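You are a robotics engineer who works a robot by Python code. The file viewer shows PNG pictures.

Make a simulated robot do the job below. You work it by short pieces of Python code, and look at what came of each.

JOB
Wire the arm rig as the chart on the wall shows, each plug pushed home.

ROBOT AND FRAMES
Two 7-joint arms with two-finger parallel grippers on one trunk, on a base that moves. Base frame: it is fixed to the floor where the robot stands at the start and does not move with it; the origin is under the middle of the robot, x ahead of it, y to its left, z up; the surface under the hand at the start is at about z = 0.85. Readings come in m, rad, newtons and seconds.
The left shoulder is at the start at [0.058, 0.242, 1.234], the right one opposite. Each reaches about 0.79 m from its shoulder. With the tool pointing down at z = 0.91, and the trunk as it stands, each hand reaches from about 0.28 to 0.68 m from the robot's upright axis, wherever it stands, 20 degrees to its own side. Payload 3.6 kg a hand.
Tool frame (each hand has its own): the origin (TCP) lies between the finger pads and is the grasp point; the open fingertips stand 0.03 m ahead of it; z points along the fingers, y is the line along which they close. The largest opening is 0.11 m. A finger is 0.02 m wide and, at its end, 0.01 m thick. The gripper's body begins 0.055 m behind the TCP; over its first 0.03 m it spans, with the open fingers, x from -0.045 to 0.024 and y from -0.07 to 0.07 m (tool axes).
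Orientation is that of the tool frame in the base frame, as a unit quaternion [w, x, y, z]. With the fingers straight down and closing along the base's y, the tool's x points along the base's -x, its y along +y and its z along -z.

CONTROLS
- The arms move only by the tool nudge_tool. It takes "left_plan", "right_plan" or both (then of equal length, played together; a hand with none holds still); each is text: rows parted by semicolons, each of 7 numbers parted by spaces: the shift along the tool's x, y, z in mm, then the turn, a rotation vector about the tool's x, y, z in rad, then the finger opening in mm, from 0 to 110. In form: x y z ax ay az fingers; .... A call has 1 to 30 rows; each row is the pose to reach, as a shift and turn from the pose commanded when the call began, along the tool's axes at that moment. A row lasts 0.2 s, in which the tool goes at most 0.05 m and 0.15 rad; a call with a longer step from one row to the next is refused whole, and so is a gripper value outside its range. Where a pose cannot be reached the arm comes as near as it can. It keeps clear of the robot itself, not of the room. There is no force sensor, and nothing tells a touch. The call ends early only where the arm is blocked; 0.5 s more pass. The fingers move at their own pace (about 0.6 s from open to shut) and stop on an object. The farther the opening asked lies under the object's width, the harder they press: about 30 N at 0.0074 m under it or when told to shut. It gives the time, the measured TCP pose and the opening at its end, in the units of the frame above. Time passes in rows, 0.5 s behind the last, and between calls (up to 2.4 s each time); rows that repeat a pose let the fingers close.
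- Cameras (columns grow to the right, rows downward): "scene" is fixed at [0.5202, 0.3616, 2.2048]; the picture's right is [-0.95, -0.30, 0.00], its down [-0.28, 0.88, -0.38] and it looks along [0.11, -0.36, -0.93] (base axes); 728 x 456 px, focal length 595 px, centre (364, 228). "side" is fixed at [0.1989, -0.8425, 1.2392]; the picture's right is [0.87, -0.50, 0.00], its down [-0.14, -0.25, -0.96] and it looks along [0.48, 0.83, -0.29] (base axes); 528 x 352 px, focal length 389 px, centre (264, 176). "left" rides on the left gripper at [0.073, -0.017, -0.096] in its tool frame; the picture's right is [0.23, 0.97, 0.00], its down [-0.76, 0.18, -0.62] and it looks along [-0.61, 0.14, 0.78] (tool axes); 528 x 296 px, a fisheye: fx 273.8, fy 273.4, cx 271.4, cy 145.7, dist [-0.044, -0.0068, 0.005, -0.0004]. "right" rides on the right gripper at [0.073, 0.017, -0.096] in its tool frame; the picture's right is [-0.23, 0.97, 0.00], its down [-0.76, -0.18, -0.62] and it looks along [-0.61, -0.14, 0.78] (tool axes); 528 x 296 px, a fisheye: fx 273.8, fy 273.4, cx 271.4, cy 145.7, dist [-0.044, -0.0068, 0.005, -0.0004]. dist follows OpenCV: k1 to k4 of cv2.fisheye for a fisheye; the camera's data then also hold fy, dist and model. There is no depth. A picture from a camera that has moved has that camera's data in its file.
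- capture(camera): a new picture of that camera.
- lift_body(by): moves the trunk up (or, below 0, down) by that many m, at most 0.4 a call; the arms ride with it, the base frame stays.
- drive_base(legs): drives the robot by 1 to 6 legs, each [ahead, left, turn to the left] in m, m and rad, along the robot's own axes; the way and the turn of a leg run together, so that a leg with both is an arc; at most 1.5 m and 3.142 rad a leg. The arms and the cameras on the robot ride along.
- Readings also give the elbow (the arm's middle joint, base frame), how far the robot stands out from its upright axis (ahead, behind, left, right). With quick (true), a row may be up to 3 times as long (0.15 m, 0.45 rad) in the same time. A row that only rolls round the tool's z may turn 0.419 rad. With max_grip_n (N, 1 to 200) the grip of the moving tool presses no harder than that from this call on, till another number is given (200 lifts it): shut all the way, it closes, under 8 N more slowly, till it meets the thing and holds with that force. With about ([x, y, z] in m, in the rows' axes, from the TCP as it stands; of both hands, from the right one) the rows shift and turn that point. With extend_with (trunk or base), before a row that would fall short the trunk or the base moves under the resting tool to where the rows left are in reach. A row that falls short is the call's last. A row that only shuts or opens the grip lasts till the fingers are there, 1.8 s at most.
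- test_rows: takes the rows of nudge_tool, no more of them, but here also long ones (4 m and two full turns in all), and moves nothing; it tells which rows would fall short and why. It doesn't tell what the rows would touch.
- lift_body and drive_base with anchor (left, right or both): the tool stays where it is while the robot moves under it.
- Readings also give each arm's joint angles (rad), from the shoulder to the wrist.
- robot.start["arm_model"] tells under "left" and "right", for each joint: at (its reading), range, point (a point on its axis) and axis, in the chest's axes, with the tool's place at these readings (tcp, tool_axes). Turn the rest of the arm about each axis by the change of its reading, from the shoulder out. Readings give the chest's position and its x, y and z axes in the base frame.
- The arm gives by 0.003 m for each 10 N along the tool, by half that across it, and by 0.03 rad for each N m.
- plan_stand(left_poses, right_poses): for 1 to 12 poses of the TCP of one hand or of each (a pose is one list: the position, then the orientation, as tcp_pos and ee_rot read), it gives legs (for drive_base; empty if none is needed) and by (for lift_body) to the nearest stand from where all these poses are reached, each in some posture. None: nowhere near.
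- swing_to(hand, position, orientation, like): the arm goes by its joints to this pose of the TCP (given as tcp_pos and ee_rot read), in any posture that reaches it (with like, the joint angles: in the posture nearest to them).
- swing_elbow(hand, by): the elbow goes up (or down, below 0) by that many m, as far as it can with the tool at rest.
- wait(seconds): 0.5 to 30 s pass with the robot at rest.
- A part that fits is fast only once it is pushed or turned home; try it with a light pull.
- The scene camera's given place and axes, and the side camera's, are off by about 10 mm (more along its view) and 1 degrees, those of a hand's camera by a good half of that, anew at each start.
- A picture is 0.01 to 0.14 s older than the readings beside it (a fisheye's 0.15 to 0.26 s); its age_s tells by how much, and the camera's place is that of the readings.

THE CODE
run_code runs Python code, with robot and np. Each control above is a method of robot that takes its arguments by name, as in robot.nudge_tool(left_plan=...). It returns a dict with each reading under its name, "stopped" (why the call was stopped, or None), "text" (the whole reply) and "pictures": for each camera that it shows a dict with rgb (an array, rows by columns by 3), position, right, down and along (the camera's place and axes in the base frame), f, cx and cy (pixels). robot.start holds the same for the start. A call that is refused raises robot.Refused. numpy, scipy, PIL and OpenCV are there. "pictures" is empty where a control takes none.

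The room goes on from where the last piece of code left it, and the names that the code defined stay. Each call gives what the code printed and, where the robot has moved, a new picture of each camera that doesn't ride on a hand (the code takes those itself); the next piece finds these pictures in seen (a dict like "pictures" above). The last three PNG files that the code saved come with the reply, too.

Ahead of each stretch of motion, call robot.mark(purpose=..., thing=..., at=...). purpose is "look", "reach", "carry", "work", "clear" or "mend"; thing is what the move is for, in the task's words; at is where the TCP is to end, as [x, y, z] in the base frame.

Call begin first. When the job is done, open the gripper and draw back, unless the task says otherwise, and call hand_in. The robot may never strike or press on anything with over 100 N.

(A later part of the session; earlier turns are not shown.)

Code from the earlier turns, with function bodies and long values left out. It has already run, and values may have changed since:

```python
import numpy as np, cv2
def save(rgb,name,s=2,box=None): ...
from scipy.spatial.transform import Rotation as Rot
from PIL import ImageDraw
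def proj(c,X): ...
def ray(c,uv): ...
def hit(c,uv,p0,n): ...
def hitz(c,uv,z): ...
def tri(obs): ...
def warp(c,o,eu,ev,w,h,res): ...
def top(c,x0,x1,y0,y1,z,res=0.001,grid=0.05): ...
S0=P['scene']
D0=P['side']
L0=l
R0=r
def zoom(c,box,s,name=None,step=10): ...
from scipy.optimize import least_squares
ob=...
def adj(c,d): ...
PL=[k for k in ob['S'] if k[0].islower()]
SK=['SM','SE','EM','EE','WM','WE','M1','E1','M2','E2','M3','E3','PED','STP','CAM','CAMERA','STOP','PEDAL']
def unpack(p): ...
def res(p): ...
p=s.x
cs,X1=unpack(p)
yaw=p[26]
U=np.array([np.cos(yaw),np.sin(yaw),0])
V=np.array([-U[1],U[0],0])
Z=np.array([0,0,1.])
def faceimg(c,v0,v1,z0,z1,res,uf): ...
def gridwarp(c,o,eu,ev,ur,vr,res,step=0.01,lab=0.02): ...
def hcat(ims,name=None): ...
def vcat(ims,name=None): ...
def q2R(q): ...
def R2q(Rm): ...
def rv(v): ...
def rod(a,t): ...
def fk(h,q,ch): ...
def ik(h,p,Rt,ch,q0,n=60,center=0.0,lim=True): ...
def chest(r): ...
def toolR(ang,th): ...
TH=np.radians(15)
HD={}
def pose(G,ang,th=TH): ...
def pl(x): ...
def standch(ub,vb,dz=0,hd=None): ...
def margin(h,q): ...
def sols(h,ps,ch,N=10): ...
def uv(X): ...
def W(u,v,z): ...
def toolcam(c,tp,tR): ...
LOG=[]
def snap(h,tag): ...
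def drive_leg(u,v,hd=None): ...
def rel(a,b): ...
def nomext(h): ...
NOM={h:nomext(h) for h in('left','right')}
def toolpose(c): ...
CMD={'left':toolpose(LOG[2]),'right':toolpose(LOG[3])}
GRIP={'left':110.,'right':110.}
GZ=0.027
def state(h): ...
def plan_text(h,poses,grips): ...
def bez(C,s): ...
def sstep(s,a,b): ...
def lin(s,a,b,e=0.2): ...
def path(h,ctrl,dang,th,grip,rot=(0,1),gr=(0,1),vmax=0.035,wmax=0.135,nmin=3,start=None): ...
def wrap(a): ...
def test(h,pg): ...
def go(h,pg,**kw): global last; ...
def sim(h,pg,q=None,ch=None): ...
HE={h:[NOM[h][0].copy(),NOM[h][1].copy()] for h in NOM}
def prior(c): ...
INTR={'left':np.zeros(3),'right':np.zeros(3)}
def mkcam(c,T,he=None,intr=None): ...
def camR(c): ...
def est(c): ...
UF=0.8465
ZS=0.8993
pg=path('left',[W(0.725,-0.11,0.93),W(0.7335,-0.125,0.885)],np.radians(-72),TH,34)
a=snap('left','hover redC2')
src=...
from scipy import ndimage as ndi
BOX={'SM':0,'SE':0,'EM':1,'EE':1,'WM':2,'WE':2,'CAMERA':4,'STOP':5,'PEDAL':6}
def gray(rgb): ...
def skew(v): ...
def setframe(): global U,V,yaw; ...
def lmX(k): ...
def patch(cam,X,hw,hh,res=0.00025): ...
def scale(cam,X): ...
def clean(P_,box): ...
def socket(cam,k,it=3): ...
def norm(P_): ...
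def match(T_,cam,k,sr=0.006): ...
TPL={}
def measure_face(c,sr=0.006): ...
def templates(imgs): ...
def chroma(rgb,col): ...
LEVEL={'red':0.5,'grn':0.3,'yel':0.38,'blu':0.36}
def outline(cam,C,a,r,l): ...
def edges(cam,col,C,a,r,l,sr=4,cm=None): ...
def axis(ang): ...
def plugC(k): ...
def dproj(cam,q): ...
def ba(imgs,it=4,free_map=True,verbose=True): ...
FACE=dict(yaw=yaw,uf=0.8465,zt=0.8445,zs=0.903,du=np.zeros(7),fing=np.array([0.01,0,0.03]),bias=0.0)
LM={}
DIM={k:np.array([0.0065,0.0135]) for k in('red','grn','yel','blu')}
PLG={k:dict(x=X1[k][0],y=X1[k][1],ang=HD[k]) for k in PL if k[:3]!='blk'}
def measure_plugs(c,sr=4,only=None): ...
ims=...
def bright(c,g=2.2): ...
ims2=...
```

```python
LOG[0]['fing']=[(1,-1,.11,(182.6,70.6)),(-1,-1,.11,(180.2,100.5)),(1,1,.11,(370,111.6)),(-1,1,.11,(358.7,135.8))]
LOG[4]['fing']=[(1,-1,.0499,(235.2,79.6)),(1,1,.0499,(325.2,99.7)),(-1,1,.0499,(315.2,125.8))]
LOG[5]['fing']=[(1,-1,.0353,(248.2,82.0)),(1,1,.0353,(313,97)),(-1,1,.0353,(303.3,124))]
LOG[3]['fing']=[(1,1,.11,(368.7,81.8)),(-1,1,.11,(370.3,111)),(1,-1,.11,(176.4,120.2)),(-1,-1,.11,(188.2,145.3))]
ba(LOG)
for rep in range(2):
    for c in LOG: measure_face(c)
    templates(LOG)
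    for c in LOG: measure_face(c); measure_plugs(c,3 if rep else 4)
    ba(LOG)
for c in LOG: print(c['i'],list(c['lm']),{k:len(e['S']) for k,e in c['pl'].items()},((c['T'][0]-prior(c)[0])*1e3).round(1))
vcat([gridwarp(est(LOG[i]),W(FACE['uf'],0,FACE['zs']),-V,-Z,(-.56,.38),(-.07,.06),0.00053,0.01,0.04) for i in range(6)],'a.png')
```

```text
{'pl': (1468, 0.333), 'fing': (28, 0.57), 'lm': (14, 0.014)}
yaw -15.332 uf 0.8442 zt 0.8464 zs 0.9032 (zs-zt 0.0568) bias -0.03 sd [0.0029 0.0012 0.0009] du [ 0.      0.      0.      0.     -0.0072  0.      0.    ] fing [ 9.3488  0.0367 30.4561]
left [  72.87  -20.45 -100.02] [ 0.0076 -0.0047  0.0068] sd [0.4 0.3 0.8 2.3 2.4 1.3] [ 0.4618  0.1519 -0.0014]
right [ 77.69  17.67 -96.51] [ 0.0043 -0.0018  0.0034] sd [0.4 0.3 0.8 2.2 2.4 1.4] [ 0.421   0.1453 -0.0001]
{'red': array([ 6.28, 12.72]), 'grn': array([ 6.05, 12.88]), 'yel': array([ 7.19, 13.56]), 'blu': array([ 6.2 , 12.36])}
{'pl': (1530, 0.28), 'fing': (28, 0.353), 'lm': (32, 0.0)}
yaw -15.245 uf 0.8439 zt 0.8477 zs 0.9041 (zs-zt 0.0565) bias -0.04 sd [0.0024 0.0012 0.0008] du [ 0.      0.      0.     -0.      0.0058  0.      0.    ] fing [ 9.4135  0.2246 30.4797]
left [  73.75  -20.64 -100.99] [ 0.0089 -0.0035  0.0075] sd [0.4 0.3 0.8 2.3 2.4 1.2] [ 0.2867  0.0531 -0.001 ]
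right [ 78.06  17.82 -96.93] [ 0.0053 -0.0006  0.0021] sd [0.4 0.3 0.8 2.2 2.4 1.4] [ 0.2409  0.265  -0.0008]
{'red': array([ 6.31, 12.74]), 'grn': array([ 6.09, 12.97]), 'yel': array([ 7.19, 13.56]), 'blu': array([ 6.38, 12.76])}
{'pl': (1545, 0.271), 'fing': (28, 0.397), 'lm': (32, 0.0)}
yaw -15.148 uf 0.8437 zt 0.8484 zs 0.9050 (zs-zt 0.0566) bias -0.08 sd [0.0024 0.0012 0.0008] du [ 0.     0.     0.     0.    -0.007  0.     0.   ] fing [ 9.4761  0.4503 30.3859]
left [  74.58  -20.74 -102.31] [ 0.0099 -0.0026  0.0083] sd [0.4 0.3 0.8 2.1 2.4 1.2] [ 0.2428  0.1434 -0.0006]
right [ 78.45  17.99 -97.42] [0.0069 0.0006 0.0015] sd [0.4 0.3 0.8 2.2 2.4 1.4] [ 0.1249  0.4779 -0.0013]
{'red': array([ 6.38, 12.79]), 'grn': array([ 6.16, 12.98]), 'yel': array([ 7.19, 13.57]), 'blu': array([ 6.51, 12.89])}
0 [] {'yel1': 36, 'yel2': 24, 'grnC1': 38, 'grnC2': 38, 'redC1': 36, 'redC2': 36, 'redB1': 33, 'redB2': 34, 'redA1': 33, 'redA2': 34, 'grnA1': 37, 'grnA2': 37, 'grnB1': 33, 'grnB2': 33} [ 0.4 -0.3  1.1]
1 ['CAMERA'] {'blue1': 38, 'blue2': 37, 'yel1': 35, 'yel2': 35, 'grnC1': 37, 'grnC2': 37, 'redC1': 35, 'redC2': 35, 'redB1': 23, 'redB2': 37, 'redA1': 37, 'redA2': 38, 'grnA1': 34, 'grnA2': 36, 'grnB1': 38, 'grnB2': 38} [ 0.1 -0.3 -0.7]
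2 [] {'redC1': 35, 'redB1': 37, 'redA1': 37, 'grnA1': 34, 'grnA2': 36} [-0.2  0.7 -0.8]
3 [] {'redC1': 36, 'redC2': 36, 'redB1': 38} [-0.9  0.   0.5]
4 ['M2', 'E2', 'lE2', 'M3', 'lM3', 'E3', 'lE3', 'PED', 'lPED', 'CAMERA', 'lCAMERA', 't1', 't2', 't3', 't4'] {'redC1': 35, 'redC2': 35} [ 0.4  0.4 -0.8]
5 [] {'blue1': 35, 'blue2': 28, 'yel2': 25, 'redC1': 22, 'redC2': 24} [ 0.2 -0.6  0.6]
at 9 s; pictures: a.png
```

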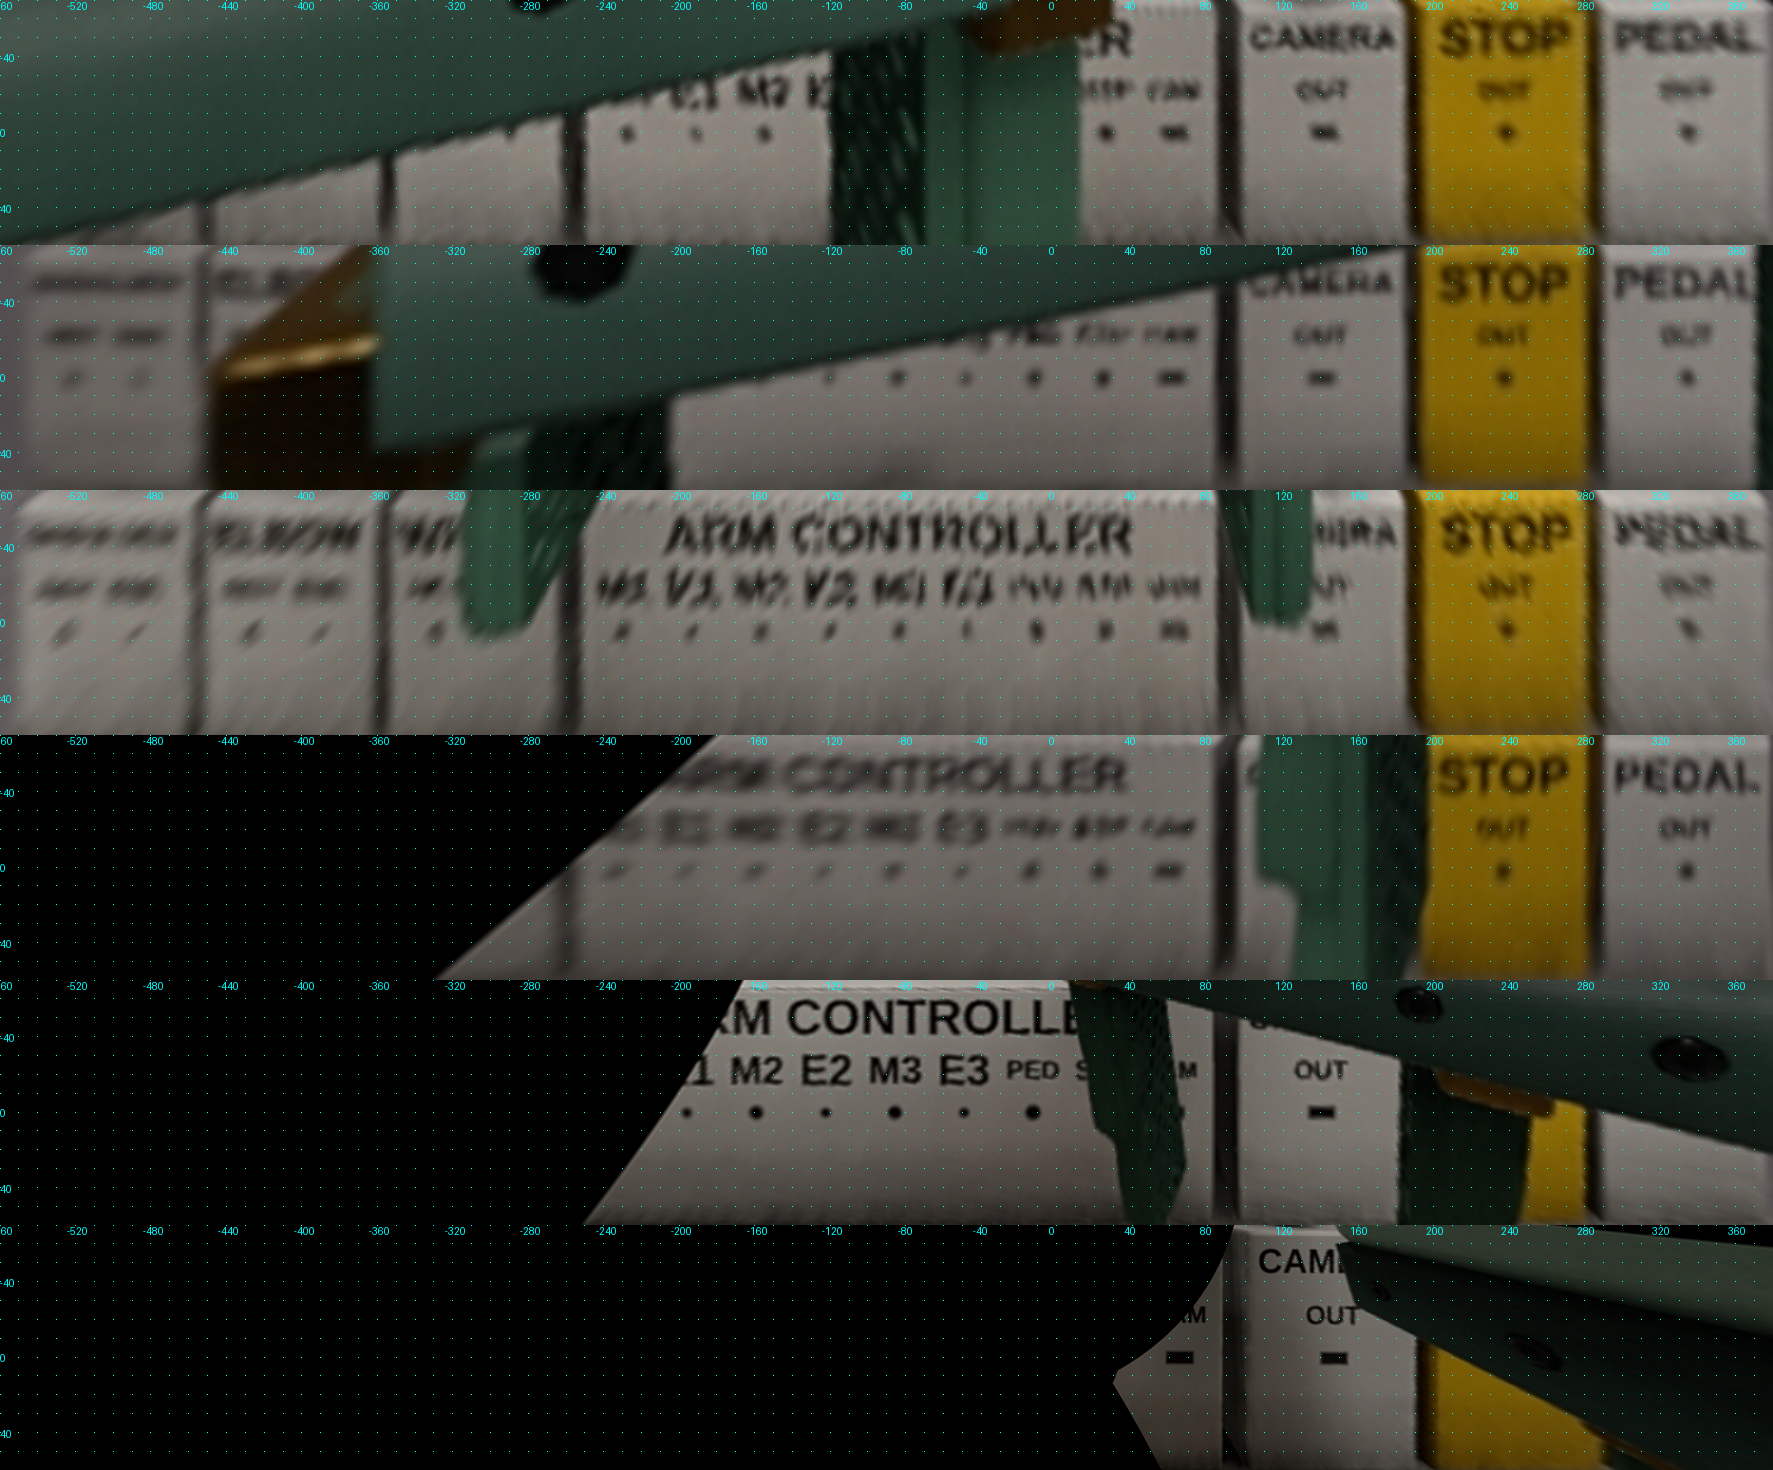

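```python
LOG[0]['lm']={k:np.array(v) for k,v in ob['L'].items() if k in SK and k!='WE'}
LOG[1]['lm']={k:np.array(v) for k,v in ob['R'].items() if k in SK}
LOG[5]['lm']={'CAM':np.array([509.5,71.5]),'CAMERA':np.array([442.8,164.8])}
LOG[2]['lm']={'CAM':np.array([203.3,73]),'STP':np.array([222,76.5]),'PED':np.array([241,80.2]),'STOP':np.array([121,61.2]),'PEDAL':np.array([85.5,57.5])}
LOG[3]['lm']={'CAM':np.array([434,102.8]),'STP':np.array([448.5,100.8]),'PED':np.array([461.3,98.7]),'STOP':np.array([350.8,116.8]),'PEDAL':np.array([299,126])}
ba(LOG,it=10)
def relabel():
    for k in SK:
        if not any('l'+k in c.get('lm',{}) for c in LOG): LM['l'+k].update(v=LM[k]['v'],z=FACE['zs']+0.022)
exec(src.replace("sc<0.33","sc<0.25"))
for rep in range(3):
    relabel()
    for c in LOG: measure_face(c)
    templates(LOG)
    for c in LOG: measure_face(c); measure_plugs(c,3)
    ba(LOG,it=8,verbose=rep==2)
for c in LOG: print(c['i'],{k:tuple(v.round(1).tolist()) for k,v in c['rlm'].items()},((c['T'][0]-prior(c)[0])*1e3).round(1))
print({k:round(LM[k]['v']*1e3,1) for k in SK})
def overlay(c,k=None,C=None,a=None,dim=None,s=8,pad=14,e=None):
    cam=est(c)
    if k: C,a,dim,e=plugC(k),axis(PLG[k]['ang']),DIM[k[:3]],c.get('pl',{}).get(k)
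    S_,E_,px,n=outline(cam,C,a,*dim); x0,y0=(px.min(0)-pad).astype(int); x1,y1=(px.max(0)+pad).astype(int)
    im=zoom(bright(c),(x0,y0,x1,y1),s,step=0); d=ImageDraw.Draw(im)
    for P_,colr in((px,(0,255,255)),(e['px'] if e else [],(255,255,0))):
        for q in P_: x=(q[0]-x0)*s+(s-1)/2;y=(q[1]-y0)*s+(s-1)/2; d.ellipse([x-1,y-1,x+1,y+1],fill=colr)
    return im
hcat([overlay(LOG[4],'redC2'),overlay(LOG[5],'redC2'),overlay(LOG[5],'redC1')],'a.png')
```

```text
{'lm': (92, 0.068), 'pl': (1545, 0.282), 'fing': (28, 0.355)}
yaw -15.077 uf 0.8402 zt 0.8487 zs 0.9080 (zs-zt 0.0593) bias -0.07 sd [0.0014 0.0006 0.0008] du [-0.0341  0.      0.     -0.     -0.1059  0.065   0.1032] fing [ 9.5007  0.513  30.4565]
left [  74.96  -20.47 -102.45] [ 0.0113 -0.0007  0.0088] sd [0.4 0.3 0.7 1.7 2.2 1.1] [ 0.315   0.2458 -0.0004]
right [ 78.57  18.27 -97.46] [0.0073 0.0015 0.0013] sd [0.4 0.3 0.8 2.1 2.3 1.3] [ 0.2305  0.4415 -0.0016]
{'red': array([ 6.36, 12.75]), 'grn': array([ 6.14, 12.95]), 'yel': array([ 7.21, 13.53]), 'blu': array([ 6.5 , 12.92])}
{'lm': (66, 0.044), 'pl': (1603, 0.293), 'fing': (28, 0.355)}
yaw -15.043 uf 0.8401 zt 0.8491 zs 0.9079 (zs-zt 0.0588) bias -0.18 sd [0.0016 0.0006 0.0008] du [ 0.      0.      0.      0.     -0.0872 -0.0472 -0.012 ] fing [ 9.5032  0.594  30.3662]
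left [  75.03  -20.45 -103.09] [0.0088 0.     0.0102] sd [0.4 0.3 0.7 1.8 2.2 1.1] [ 0.1382 -0.0562 -0.0001]
right [ 78.65  18.27 -97.71] [0.0076 0.0021 0.0023] sd [0.4 0.3 0.8 2.1 2.3 1.3] [ 0.0201  0.5263 -0.0017]
{'red': array([ 6.53, 13.09]), 'grn': array([ 6.36, 13.07]), 'yel': array([ 7.37, 13.61]), 'blu': array([ 6.64, 13.01])}
0 {'M1': (-0.0, 0.0), 'E1': (-0.0, 0.0), 'M2': (0.1, 0.1), 'STP': (0.0, -0.1), 'CAM': (-0.1, -0.1), 'CAMERA': (0.1, -0.1)} [ 0.3 -0.2  0.5]
1 {'M3': (0.1, -0.1), 'E3': (0.1, 0.0), 'PED': (0.1, -0.1), 'STP': (0.0, 0.0), 'CAM': (-0.0, -0.1), 'CAMERA': (0.1, -0.0), 'STOP': (-0.1, 0.0), 'PEDAL': (-0.1, -0.0)} [-0.  -0.2 -0.6]
2 {'CAM': (-0.2, 0.1), 'STP': (0.2, -0.0), 'PED': (0.3, -0.0), 'STOP': (-0.0, -0.1), 'PEDAL': (-0.6, -0.1)} [-0.5  0.9 -0.5]
3 {'CAM': (0.1, -0.1), 'STOP': (0.1, 0.0), 'PEDAL': (0.1, 0.0)} [-0.8  0.1  0.5]
4 {'M2': (-0.1, -0.0), 'E2': (0.0, 0.0), 'lE2': (0.0, -0.0), 'M3': (-0.0, 0.0), 'lM3': (0.0, -0.0), 'E3': (-0.0, 0.0), 'lE3': (0.0, -0.0), 'PED': (-0.0, 0.0), 'lPED': (0.0, -0.0), 'CAMERA': (-0.3, 0.0), 'lCAMERA': (0.0, -0.0), 't1': (0.0, -0.0), 't2': (0.0, -0.0), 't3': (0.0, -0.0), 't4': (0.0, -0.0)} [ 0.3 -0.7 -0.7]
5 {'CAMERA': (0.1, -0.0)} [0.7 0.2 0.8]
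{'SM': np.float64(513.5), 'SE': np.float64(478.3), 'EM': np.float64(427.0), 'EE': np.float64(393.2), 'WM': np.float64(329.0), 'WE': np.float64(295.2), 'M1': np.float64(224.7), 'E1': np.float64(188.6), 'M2': np.float64(152.8), 'E2': np.float64(116.9), 'M3': np.float64(80.9), 'E3': np.float64(44.9), 'PED': np.float64(9.0), 'STP': np.float64(-27.4), 'CAM': np.float64(-63.6), 'CAMERA': np.float64(-142.2), 'STOP': np.float64(-239.0), 'PEDAL': np.float64(-335.4)}
at 9 s; pictures: a.png
```

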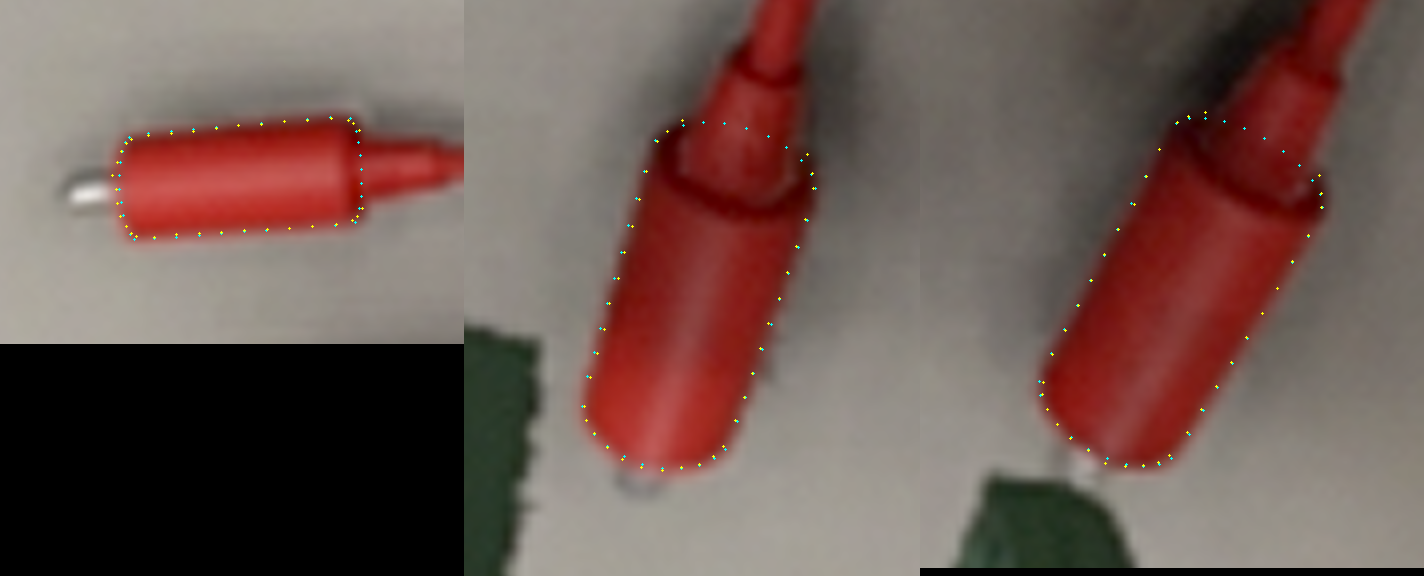

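```python
def resync(c): CMD[c['hand']]=(c['T'][0].copy(),c['T'][1].copy())
def grasp(h,C,ang,back=0.003,dz=0.0058,th=TH,**kw):
    G0,a0,t0=state(h); G=np.array([C[0],C[1],FACE['zt']+dz])-axis(ang)*back
    print('shift',(uv(G-G0)*1e3).round(1),'turn %.1f'%np.degrees(wrap(ang-a0)))
    ps,gs=path(h,[G+Z*(G0[2]-G[2])*0.7,G+Z*(G0[2]-G[2])*0.3,G],wrap(ang-a0),th,GRIP[h],rot=(0,0.6),vmax=0.012,nmin=4)
    go(h,(ps+[ps[-1]],gs+[0]),**kw)
resync(LOG[5]); k='redC2'
robot.mark(purpose='reach',thing='red lead (wrist motor), first plug',at=[float(x) for x in pose(plugC(k),PLG[k]['ang'])[0]])
grasp('left',plugC(k),PLG[k]['ang'])
a=snap('left','grasp redC2'); measure_face(a); print(a['lm'].keys())
zoom(bright(a),(0,0,528,296),3.4,'a.png',step=20)
```

```text
shift [ -7.2  -0.5 -30.6] turn -0.7
t 10.9 stopped None err uvz mm [-0.4 -0.4  0.8] grip 0.0126 q [1.272, 0.066, -1.485, 1.138, 1.785, -1.492, -0.328]
dict_keys(['CAMERA'])
at 11 s; pictures: scene, side, a.png
```

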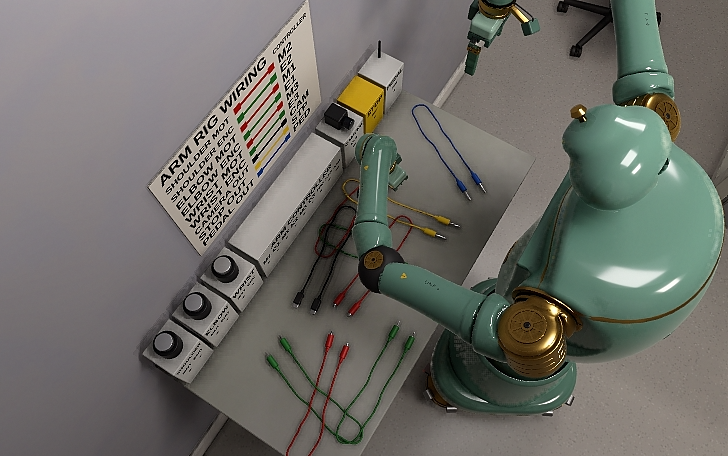

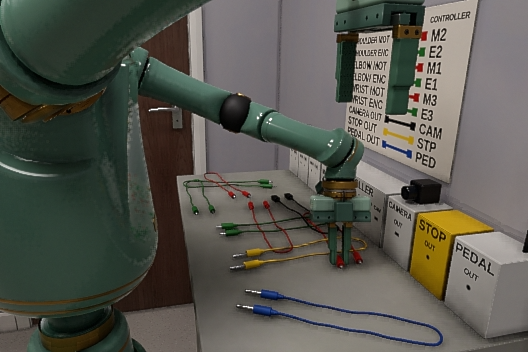

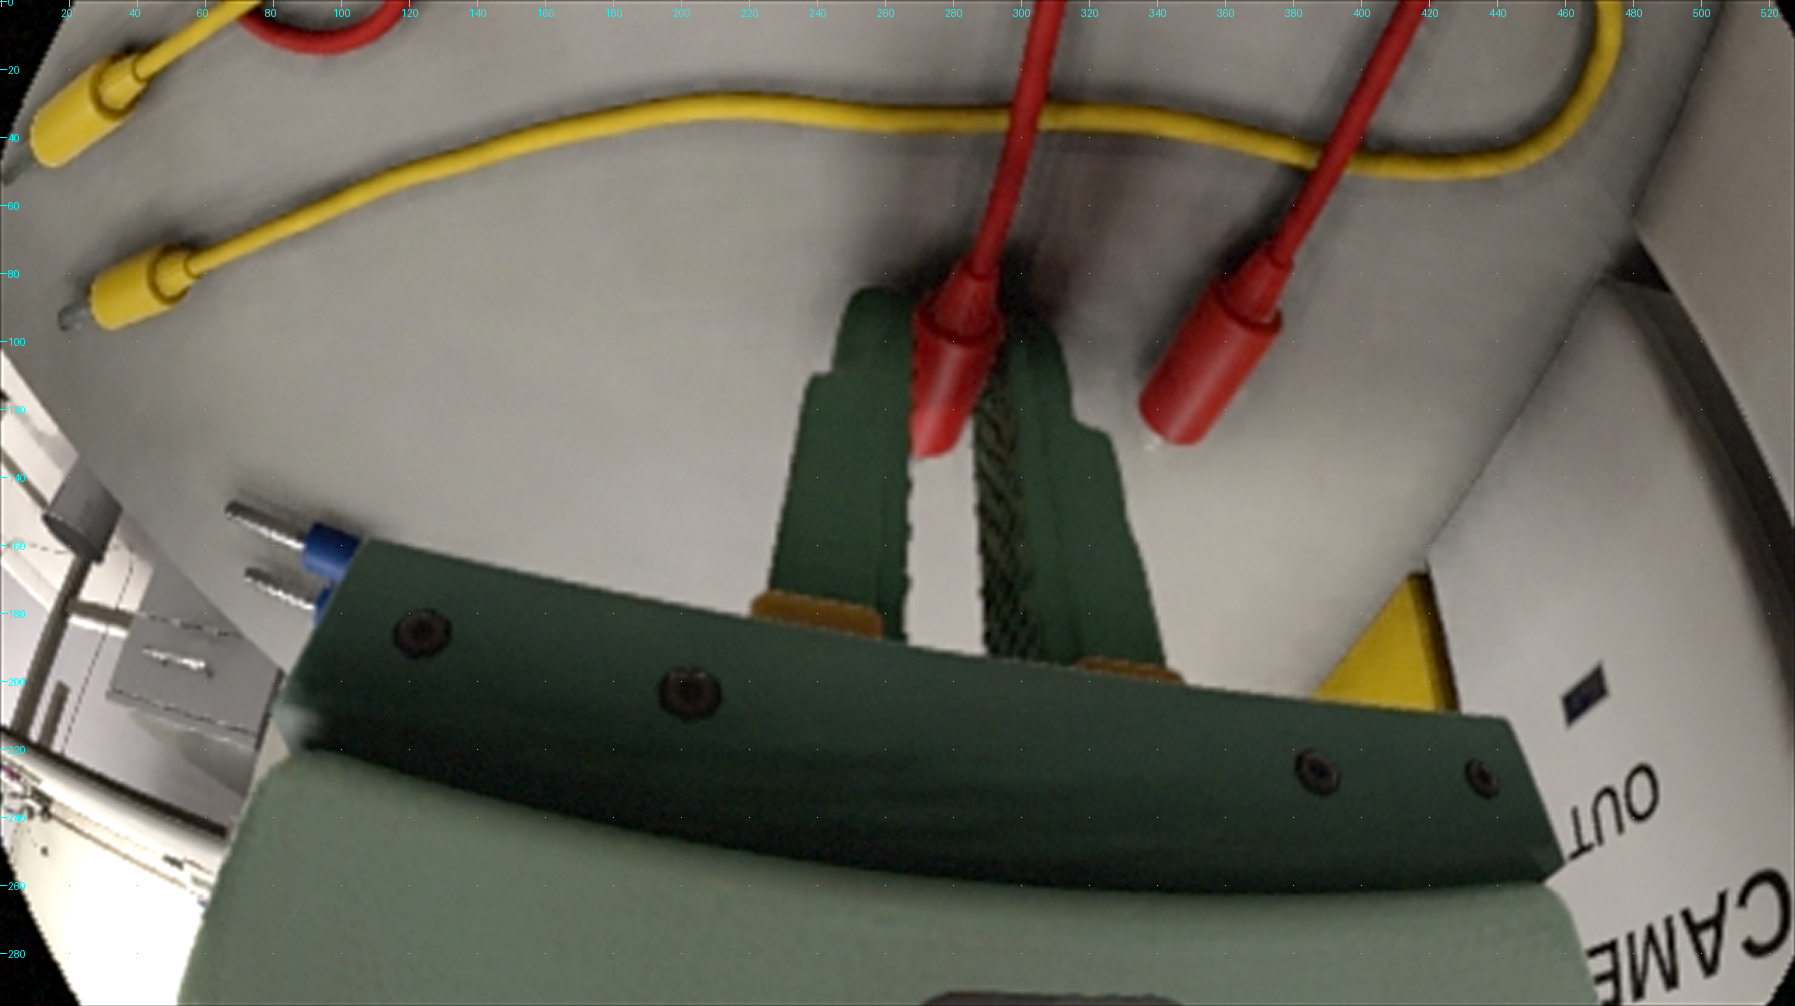

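```python
measure_plugs(a,3,only=['redC1','yel1','yel2']); print({k:len(e['S']) for k,e in a['pl'].items()})
ba(LOG,it=6)
def tcam(c): return mkcam(c,(np.zeros(3),np.eye(3)))
def hidden(c,X,op):
    """is a point (tool frame) behind the finger on the camera's side"""
    o=HE[c['hand']][0]; sg=np.sign(o[1]); t=(0.0098-o[0])/(X[:,0]-o[0]); y=o[1]+t*(X[:,1]-o[1]); z=o[2]+t*(X[:,2]-o[2])
    return (t<1)&(sg*y>op/2-0.0009)&(z<0.032)
def fit_held(c,col,C0,a0,plane=None,sy=0.0004,sa=(0.01,0.01),show=True):
    """plug in the tool frame; plane=(n,d,s): n.C=d"""
    cam=tcam(c); r,l=DIM[col]; C=C0.copy(); A=a0.copy(); ey=np.array([0,1.,0]); up=np.cross(ey,a0); x=np.zeros(5)
    def dec(x): A=a0+x[3]*ey+x[4]*up; return C0+x[:3],A/np.linalg.norm(A)
    for it in range(4):
        C,A=dec(x); e=edges(cam,col,C,A,r,l,sr=4 if it<2 else 2); X=C+e['S'][:,None]*l*A+r*e['E']; m=~hidden(c,X,2*r); e={k:v[m] for k,v in e.items()}
        def f(x):
            C,A=dec(x); rr=(((proj(cam,C+e['S'][:,None]*l*A+r*e['E'])-e['px'])*e['n']).sum(1)+FACE['bias'])/0.4
            return np.r_[np.sign(rr)*np.sqrt(np.log1p((rr/1.5)**2))*1.5,C[1]/sy,x[3]/sa[0],x[4]/sa[1],(C@plane[0]-plane[1])/plane[2],x[:3]/0.01]
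        s=least_squares(f,x,x_scale=[1e-3]*3+[.01]*2); x=s.x
    C,A=dec(x); print('held C',(C*1e3).round(2),'yaw/pitch',x[3:].round(3),'n',len(e['S']),'rms %.2f'%(np.std(s.fun[:len(e['S'])])*.4))
    pp,Rr=c['T']; return C,A,(overlay(c,C=pp+Rr@C,a=Rr@A,dim=DIM[col],e=e,s=10) if show else None)
pp,Rr=a['T']; print('G z over table mm',((pp+GZ*Rr[:,2])[2]-FACE['zt'])*1e3,'dev',(uv(pp-CMD['left'][0])*1e3).round(1),Rot.from_matrix(CMD['left'][1].T@Rr).as_rotvec())
C0=(plugC('redC2')-pp)@Rr; a0=axis(PLG['redC2']['ang'])@Rr; print(C0*1e3,a0); a0[1]=0; C0[1]=0
HC,HA,im=fit_held(a,'red',C0,a0,(Z@Rr,FACE['zt']+DIM['red'][0]-pp[2],1e-4)); im.save('a.png')
HC2,HA2,im=fit_held(a,'red',C0,a0,(Z@Rr,FACE['zt']+DIM['red'][0]-pp[2],1e-4),sy=0.01,sa=(0.1,0.01))
```

```text
{'redC1': 35, 'yel1': 32, 'yel2': 32}
{'lm': (68, 0.047), 'pl': (1702, 0.306), 'fing': (28, 0.376)}
yaw -15.032 uf 0.8396 zt 0.8495 zs 0.9083 (zs-zt 0.0588) bias -0.21 sd [0.0016 0.0005 0.0007] du [ 0.      0.      0.      0.     -0.0793 -0.0484 -0.017 ] fing [ 9.4952  0.5743 30.4067]
left [  74.93  -20.42 -102.94] [0.0088 0.0002 0.0103] sd [0.4 0.3 0.7 1.7 2.2 1.1] [ 0.068   0.001  -0.0002]
right [ 78.66  18.19 -97.67] [0.0075 0.0015 0.0024] sd [0.4 0.3 0.8 2.  2.3 1.3] [ 0.0216  0.52   -0.0016]
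{'red': array([ 6.57, 13.18]), 'grn': array([ 6.41, 13.1 ]), 'yel': array([ 7.35, 13.76]), 'blu': array([ 6.66, 13.02])}
G z over table mm 5.855617162175419 dev [ 0.  -1.1  0.5] [-0.0026  0.0017  0.0076]
[-1.8164 -0.662  26.7466] [-0.9664  0.0067  0.2572]
held C [-1.07  0.34 26.53] yaw/pitch [-0.009 -0.007] n 20 rms 0.41
held C [-1.83  0.33 26.74] yaw/pitch [-0.043 -0.008] n 19 rms 0.38
at 11 s; pictures: a.png
```

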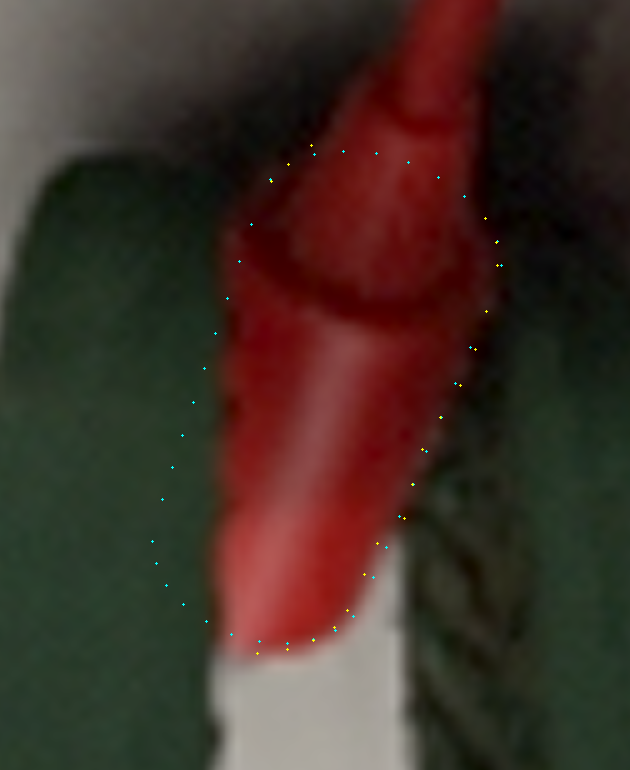

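```python
def chroma(rgb,col):
    f=rgb.astype(np.float32); R_,G_,B_=f[...,0],f[...,1],f[...,2]
    return {'red':(R_-G_-3)/100,'grn':(G_-np.maximum(R_,B_))/100,'yel':(np.minimum(R_,G_*1.2)-B_-8)/100,'blu':(B_-R_+6)/100}[col]
LEVEL={'red':0.3,'grn':0.2,'yel':0.4,'blu':0.25}
for rep in range(2):
    for c in LOG: measure_plugs(c,3,only=['redC1','yel1','yel2'] if c['i']==6 else None)
    ba(LOG,it=6,verbose=rep==1)
pp,Rr=a['T']
HC2,HA2,im=fit_held(a,'red',C0,a0,(Z@Rr,FACE['zt']+DIM['red'][0]-pp[2],1e-4),sy=0.01,sa=(0.1,0.01))
HC,HA,im=fit_held(a,'red',C0,a0,(Z@Rr,FACE['zt']+DIM['red'][0]-pp[2],1e-4)); im.save('a.png')
PIN={'red':0.0095,'grn':0.014,'yel':0.03,'blu':0.03}
def ins_pose(sk,gap,col,C=None,A=None):
    """tool pose with the held plug's shoulder 'gap' before socket sk, square to the face"""
    C=HC if C is None else C; A=HA if A is None else A
    ey=np.array([0,1.,0]); ey=ey-A*(A@ey); ey/=np.linalg.norm(ey); Rm=np.array([U,V,Z]).T@np.array([A,ey,np.cross(A,ey)])
    return lmX(sk)-U*gap-Rm@(C+A*DIM[col][1]),Rm
def Gof(ps): return ps[0]+GZ*ps[1][:,2]
ps=ins_pose('M3',PIN['red']+0.007,'red'); G0,a0_,t0=state('left'); G1=Gof(ps); print(uv(G1))
pg=path('left',[G0+Z*0.085,W(0.72,0.03,0.925),W(0.745,uv(G1)[1],G1[2]),G1],wrap(yaw-a0_),TH,0,rot=(0.08,0.8),vmax=0.03,gr=(0,.01))
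test('left',pg); sim('left',pg)
robot.mark(purpose='carry',thing='red lead (wrist motor) to controller M3',at=[float(x) for x in ps[0]])
go('left',pg); a=snap('left','pre M3'); measure_face(a); print(a['lm'].keys())
zoom(bright(a),(0,0,528,296),3.4,'b.png',step=20)
```

```text
{'lm': (68, 0.054), 'pl': (1688, 0.265), 'fing': (28, 0.372)}
yaw -15.162 uf 0.8401 zt 0.8505 zs 0.9088 (zs-zt 0.0583) bias -0.35 sd [0.0015 0.0005 0.0007] du [ 0.      0.      0.      0.     -0.0418 -0.0564 -0.0005] fing [ 9.5445  0.6056 30.4718]
left [  75.55  -20.56 -102.67] [0.0129 0.0012 0.0084] sd [0.4 0.3 0.7 1.7 2.2 1.1] [-0.1474  0.0156 -0.0004]
right [ 78.89  18.16 -97.67] [0.0073 0.0011 0.0013] sd [0.4 0.3 0.8 2.1 2.3 1.3] [ 0.036   0.2448 -0.0012]
{'red': array([ 6.73, 13.22]), 'grn': array([ 6.49, 13.44]), 'yel': array([ 6.89, 12.5 ]), 'blu': array([ 6.59, 13.39])}
held C [-1.18 -0.17 25.53] yaw/pitch [-0.013 -0.007] n 22 rms 0.32
held C [-1.17 -0.16 25.53] yaw/pitch [-0.008 -0.004] n 22 rms 0.33
[0.8096 0.0831 0.907 ]
19 rows: every row is in reach
sim end q [ 1.45  0.51 -1.6   1.46  1.6  -1.5   1.45] min margin 0.48 err 0.0000 elbow [0.57 0.3  1.17]
t 15.7 stopped None err uvz mm [-1.2  1.  -0. ] grip 0.0126 q [1.442, 0.508, -1.585, 1.463, 1.592, -1.52, 1.457]
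dict_keys(['WM', 'WE', 'M1', 'E1', 'M2', 'E3', 'PED', 'STP', 'CAM'])
at 16 s; pictures: scene, side, a.png, b.png
```

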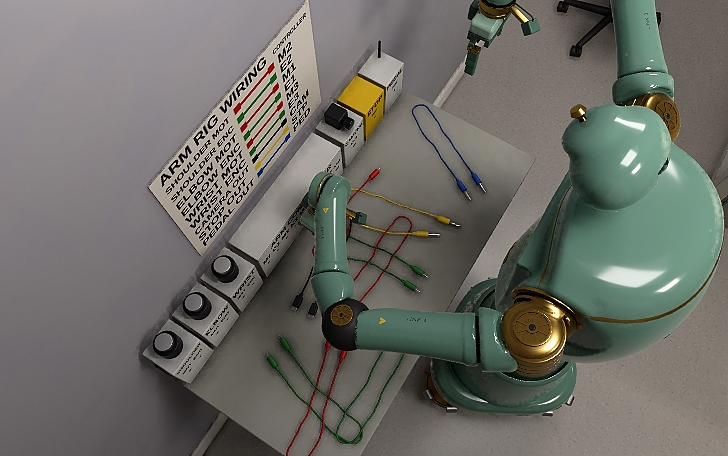

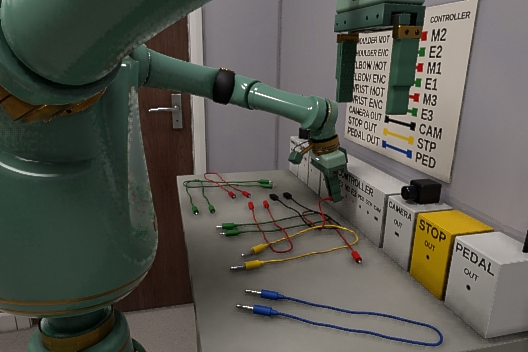

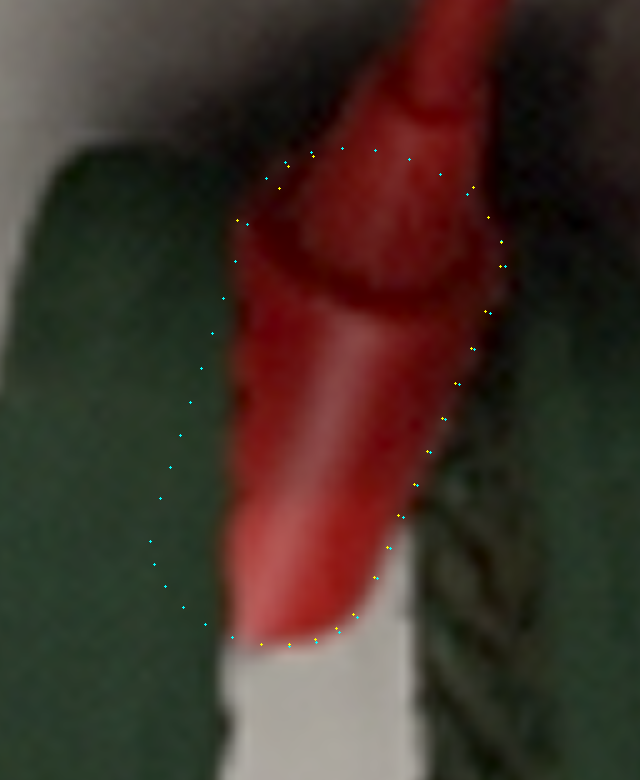

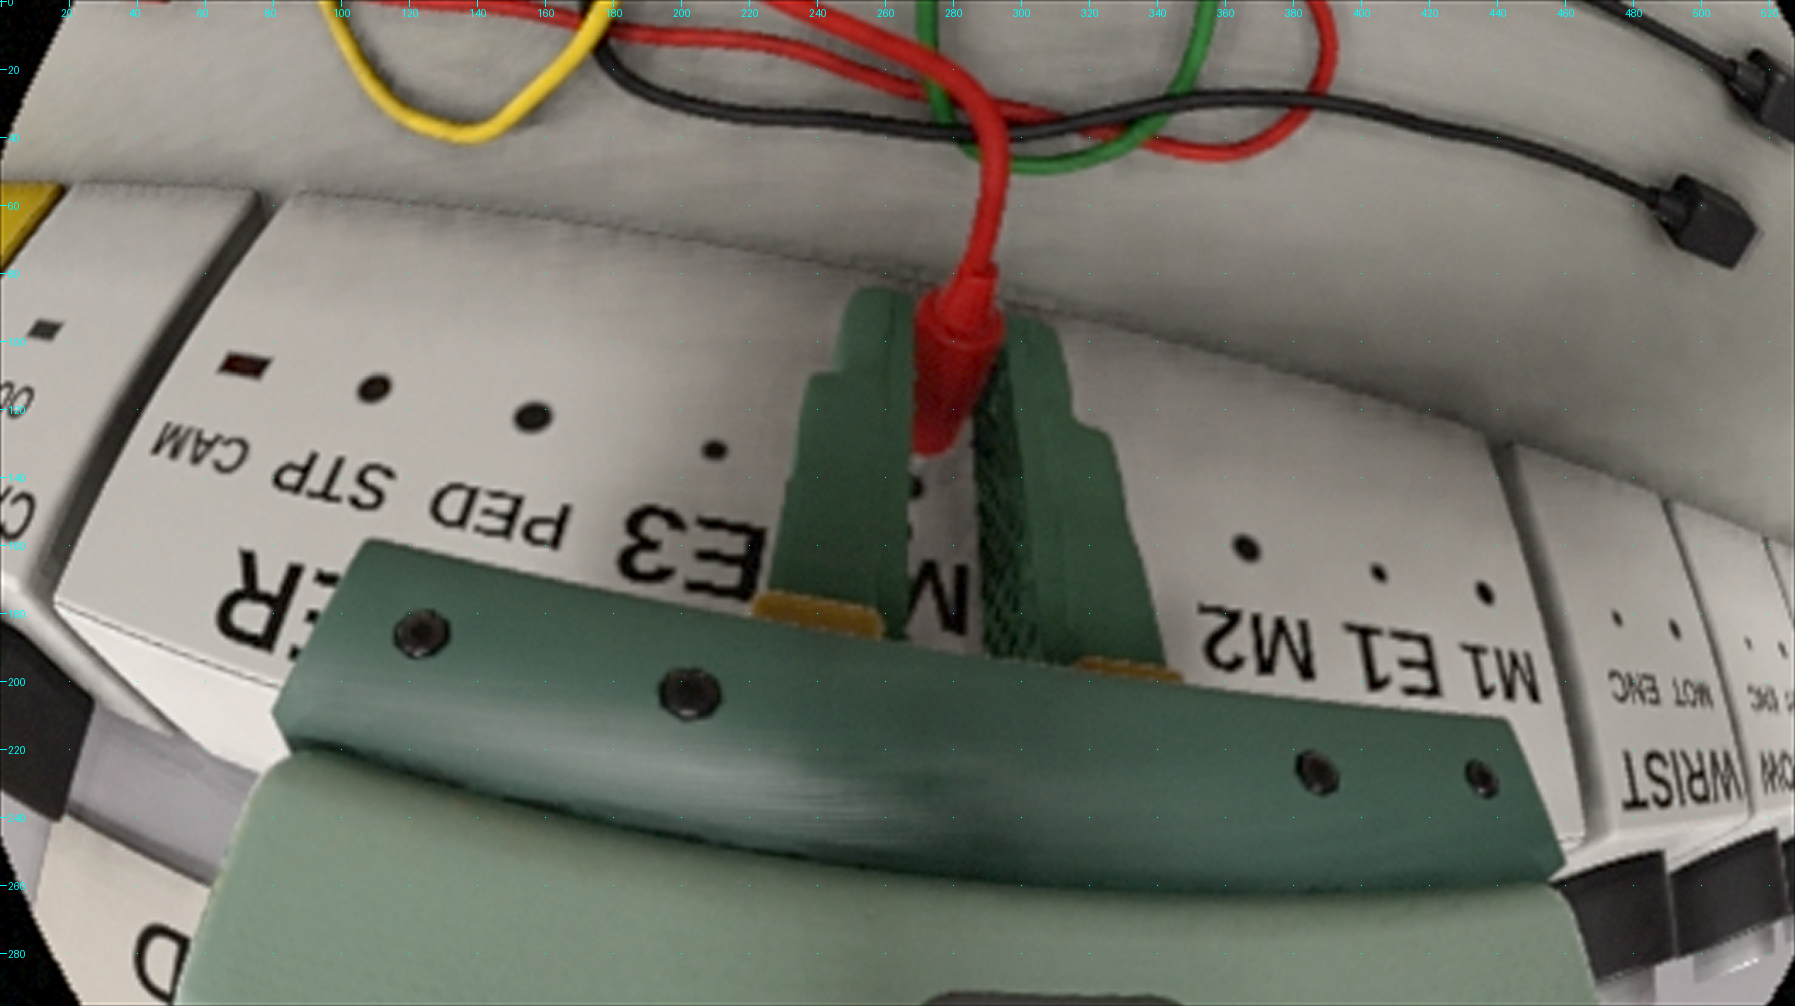

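```python
S1=seen['scene'];D1=seen['side']; b=snap('right','parked')
zoom(bright(D1),(200,180,380,285),9,'a.png',step=0)
hcat([zoom(bright(b),(360,0,528,100),6,step=0),zoom(bright(S1),(330,160,470,300),5,step=0)],'b.png')
vcat([hcat([zoom(bright(L0),(100,25,190,85),10,step=0),zoom(bright(R0),(305,80,385,125),10,step=0)]),hcat([zoom(bright(D0),(245,212,305,258),14,step=0),zoom(bright(S0),(360,208,420,275),10,step=0)])],'c.png')
```

```text
at 16 s; pictures: a.png, b.png, c.png
```

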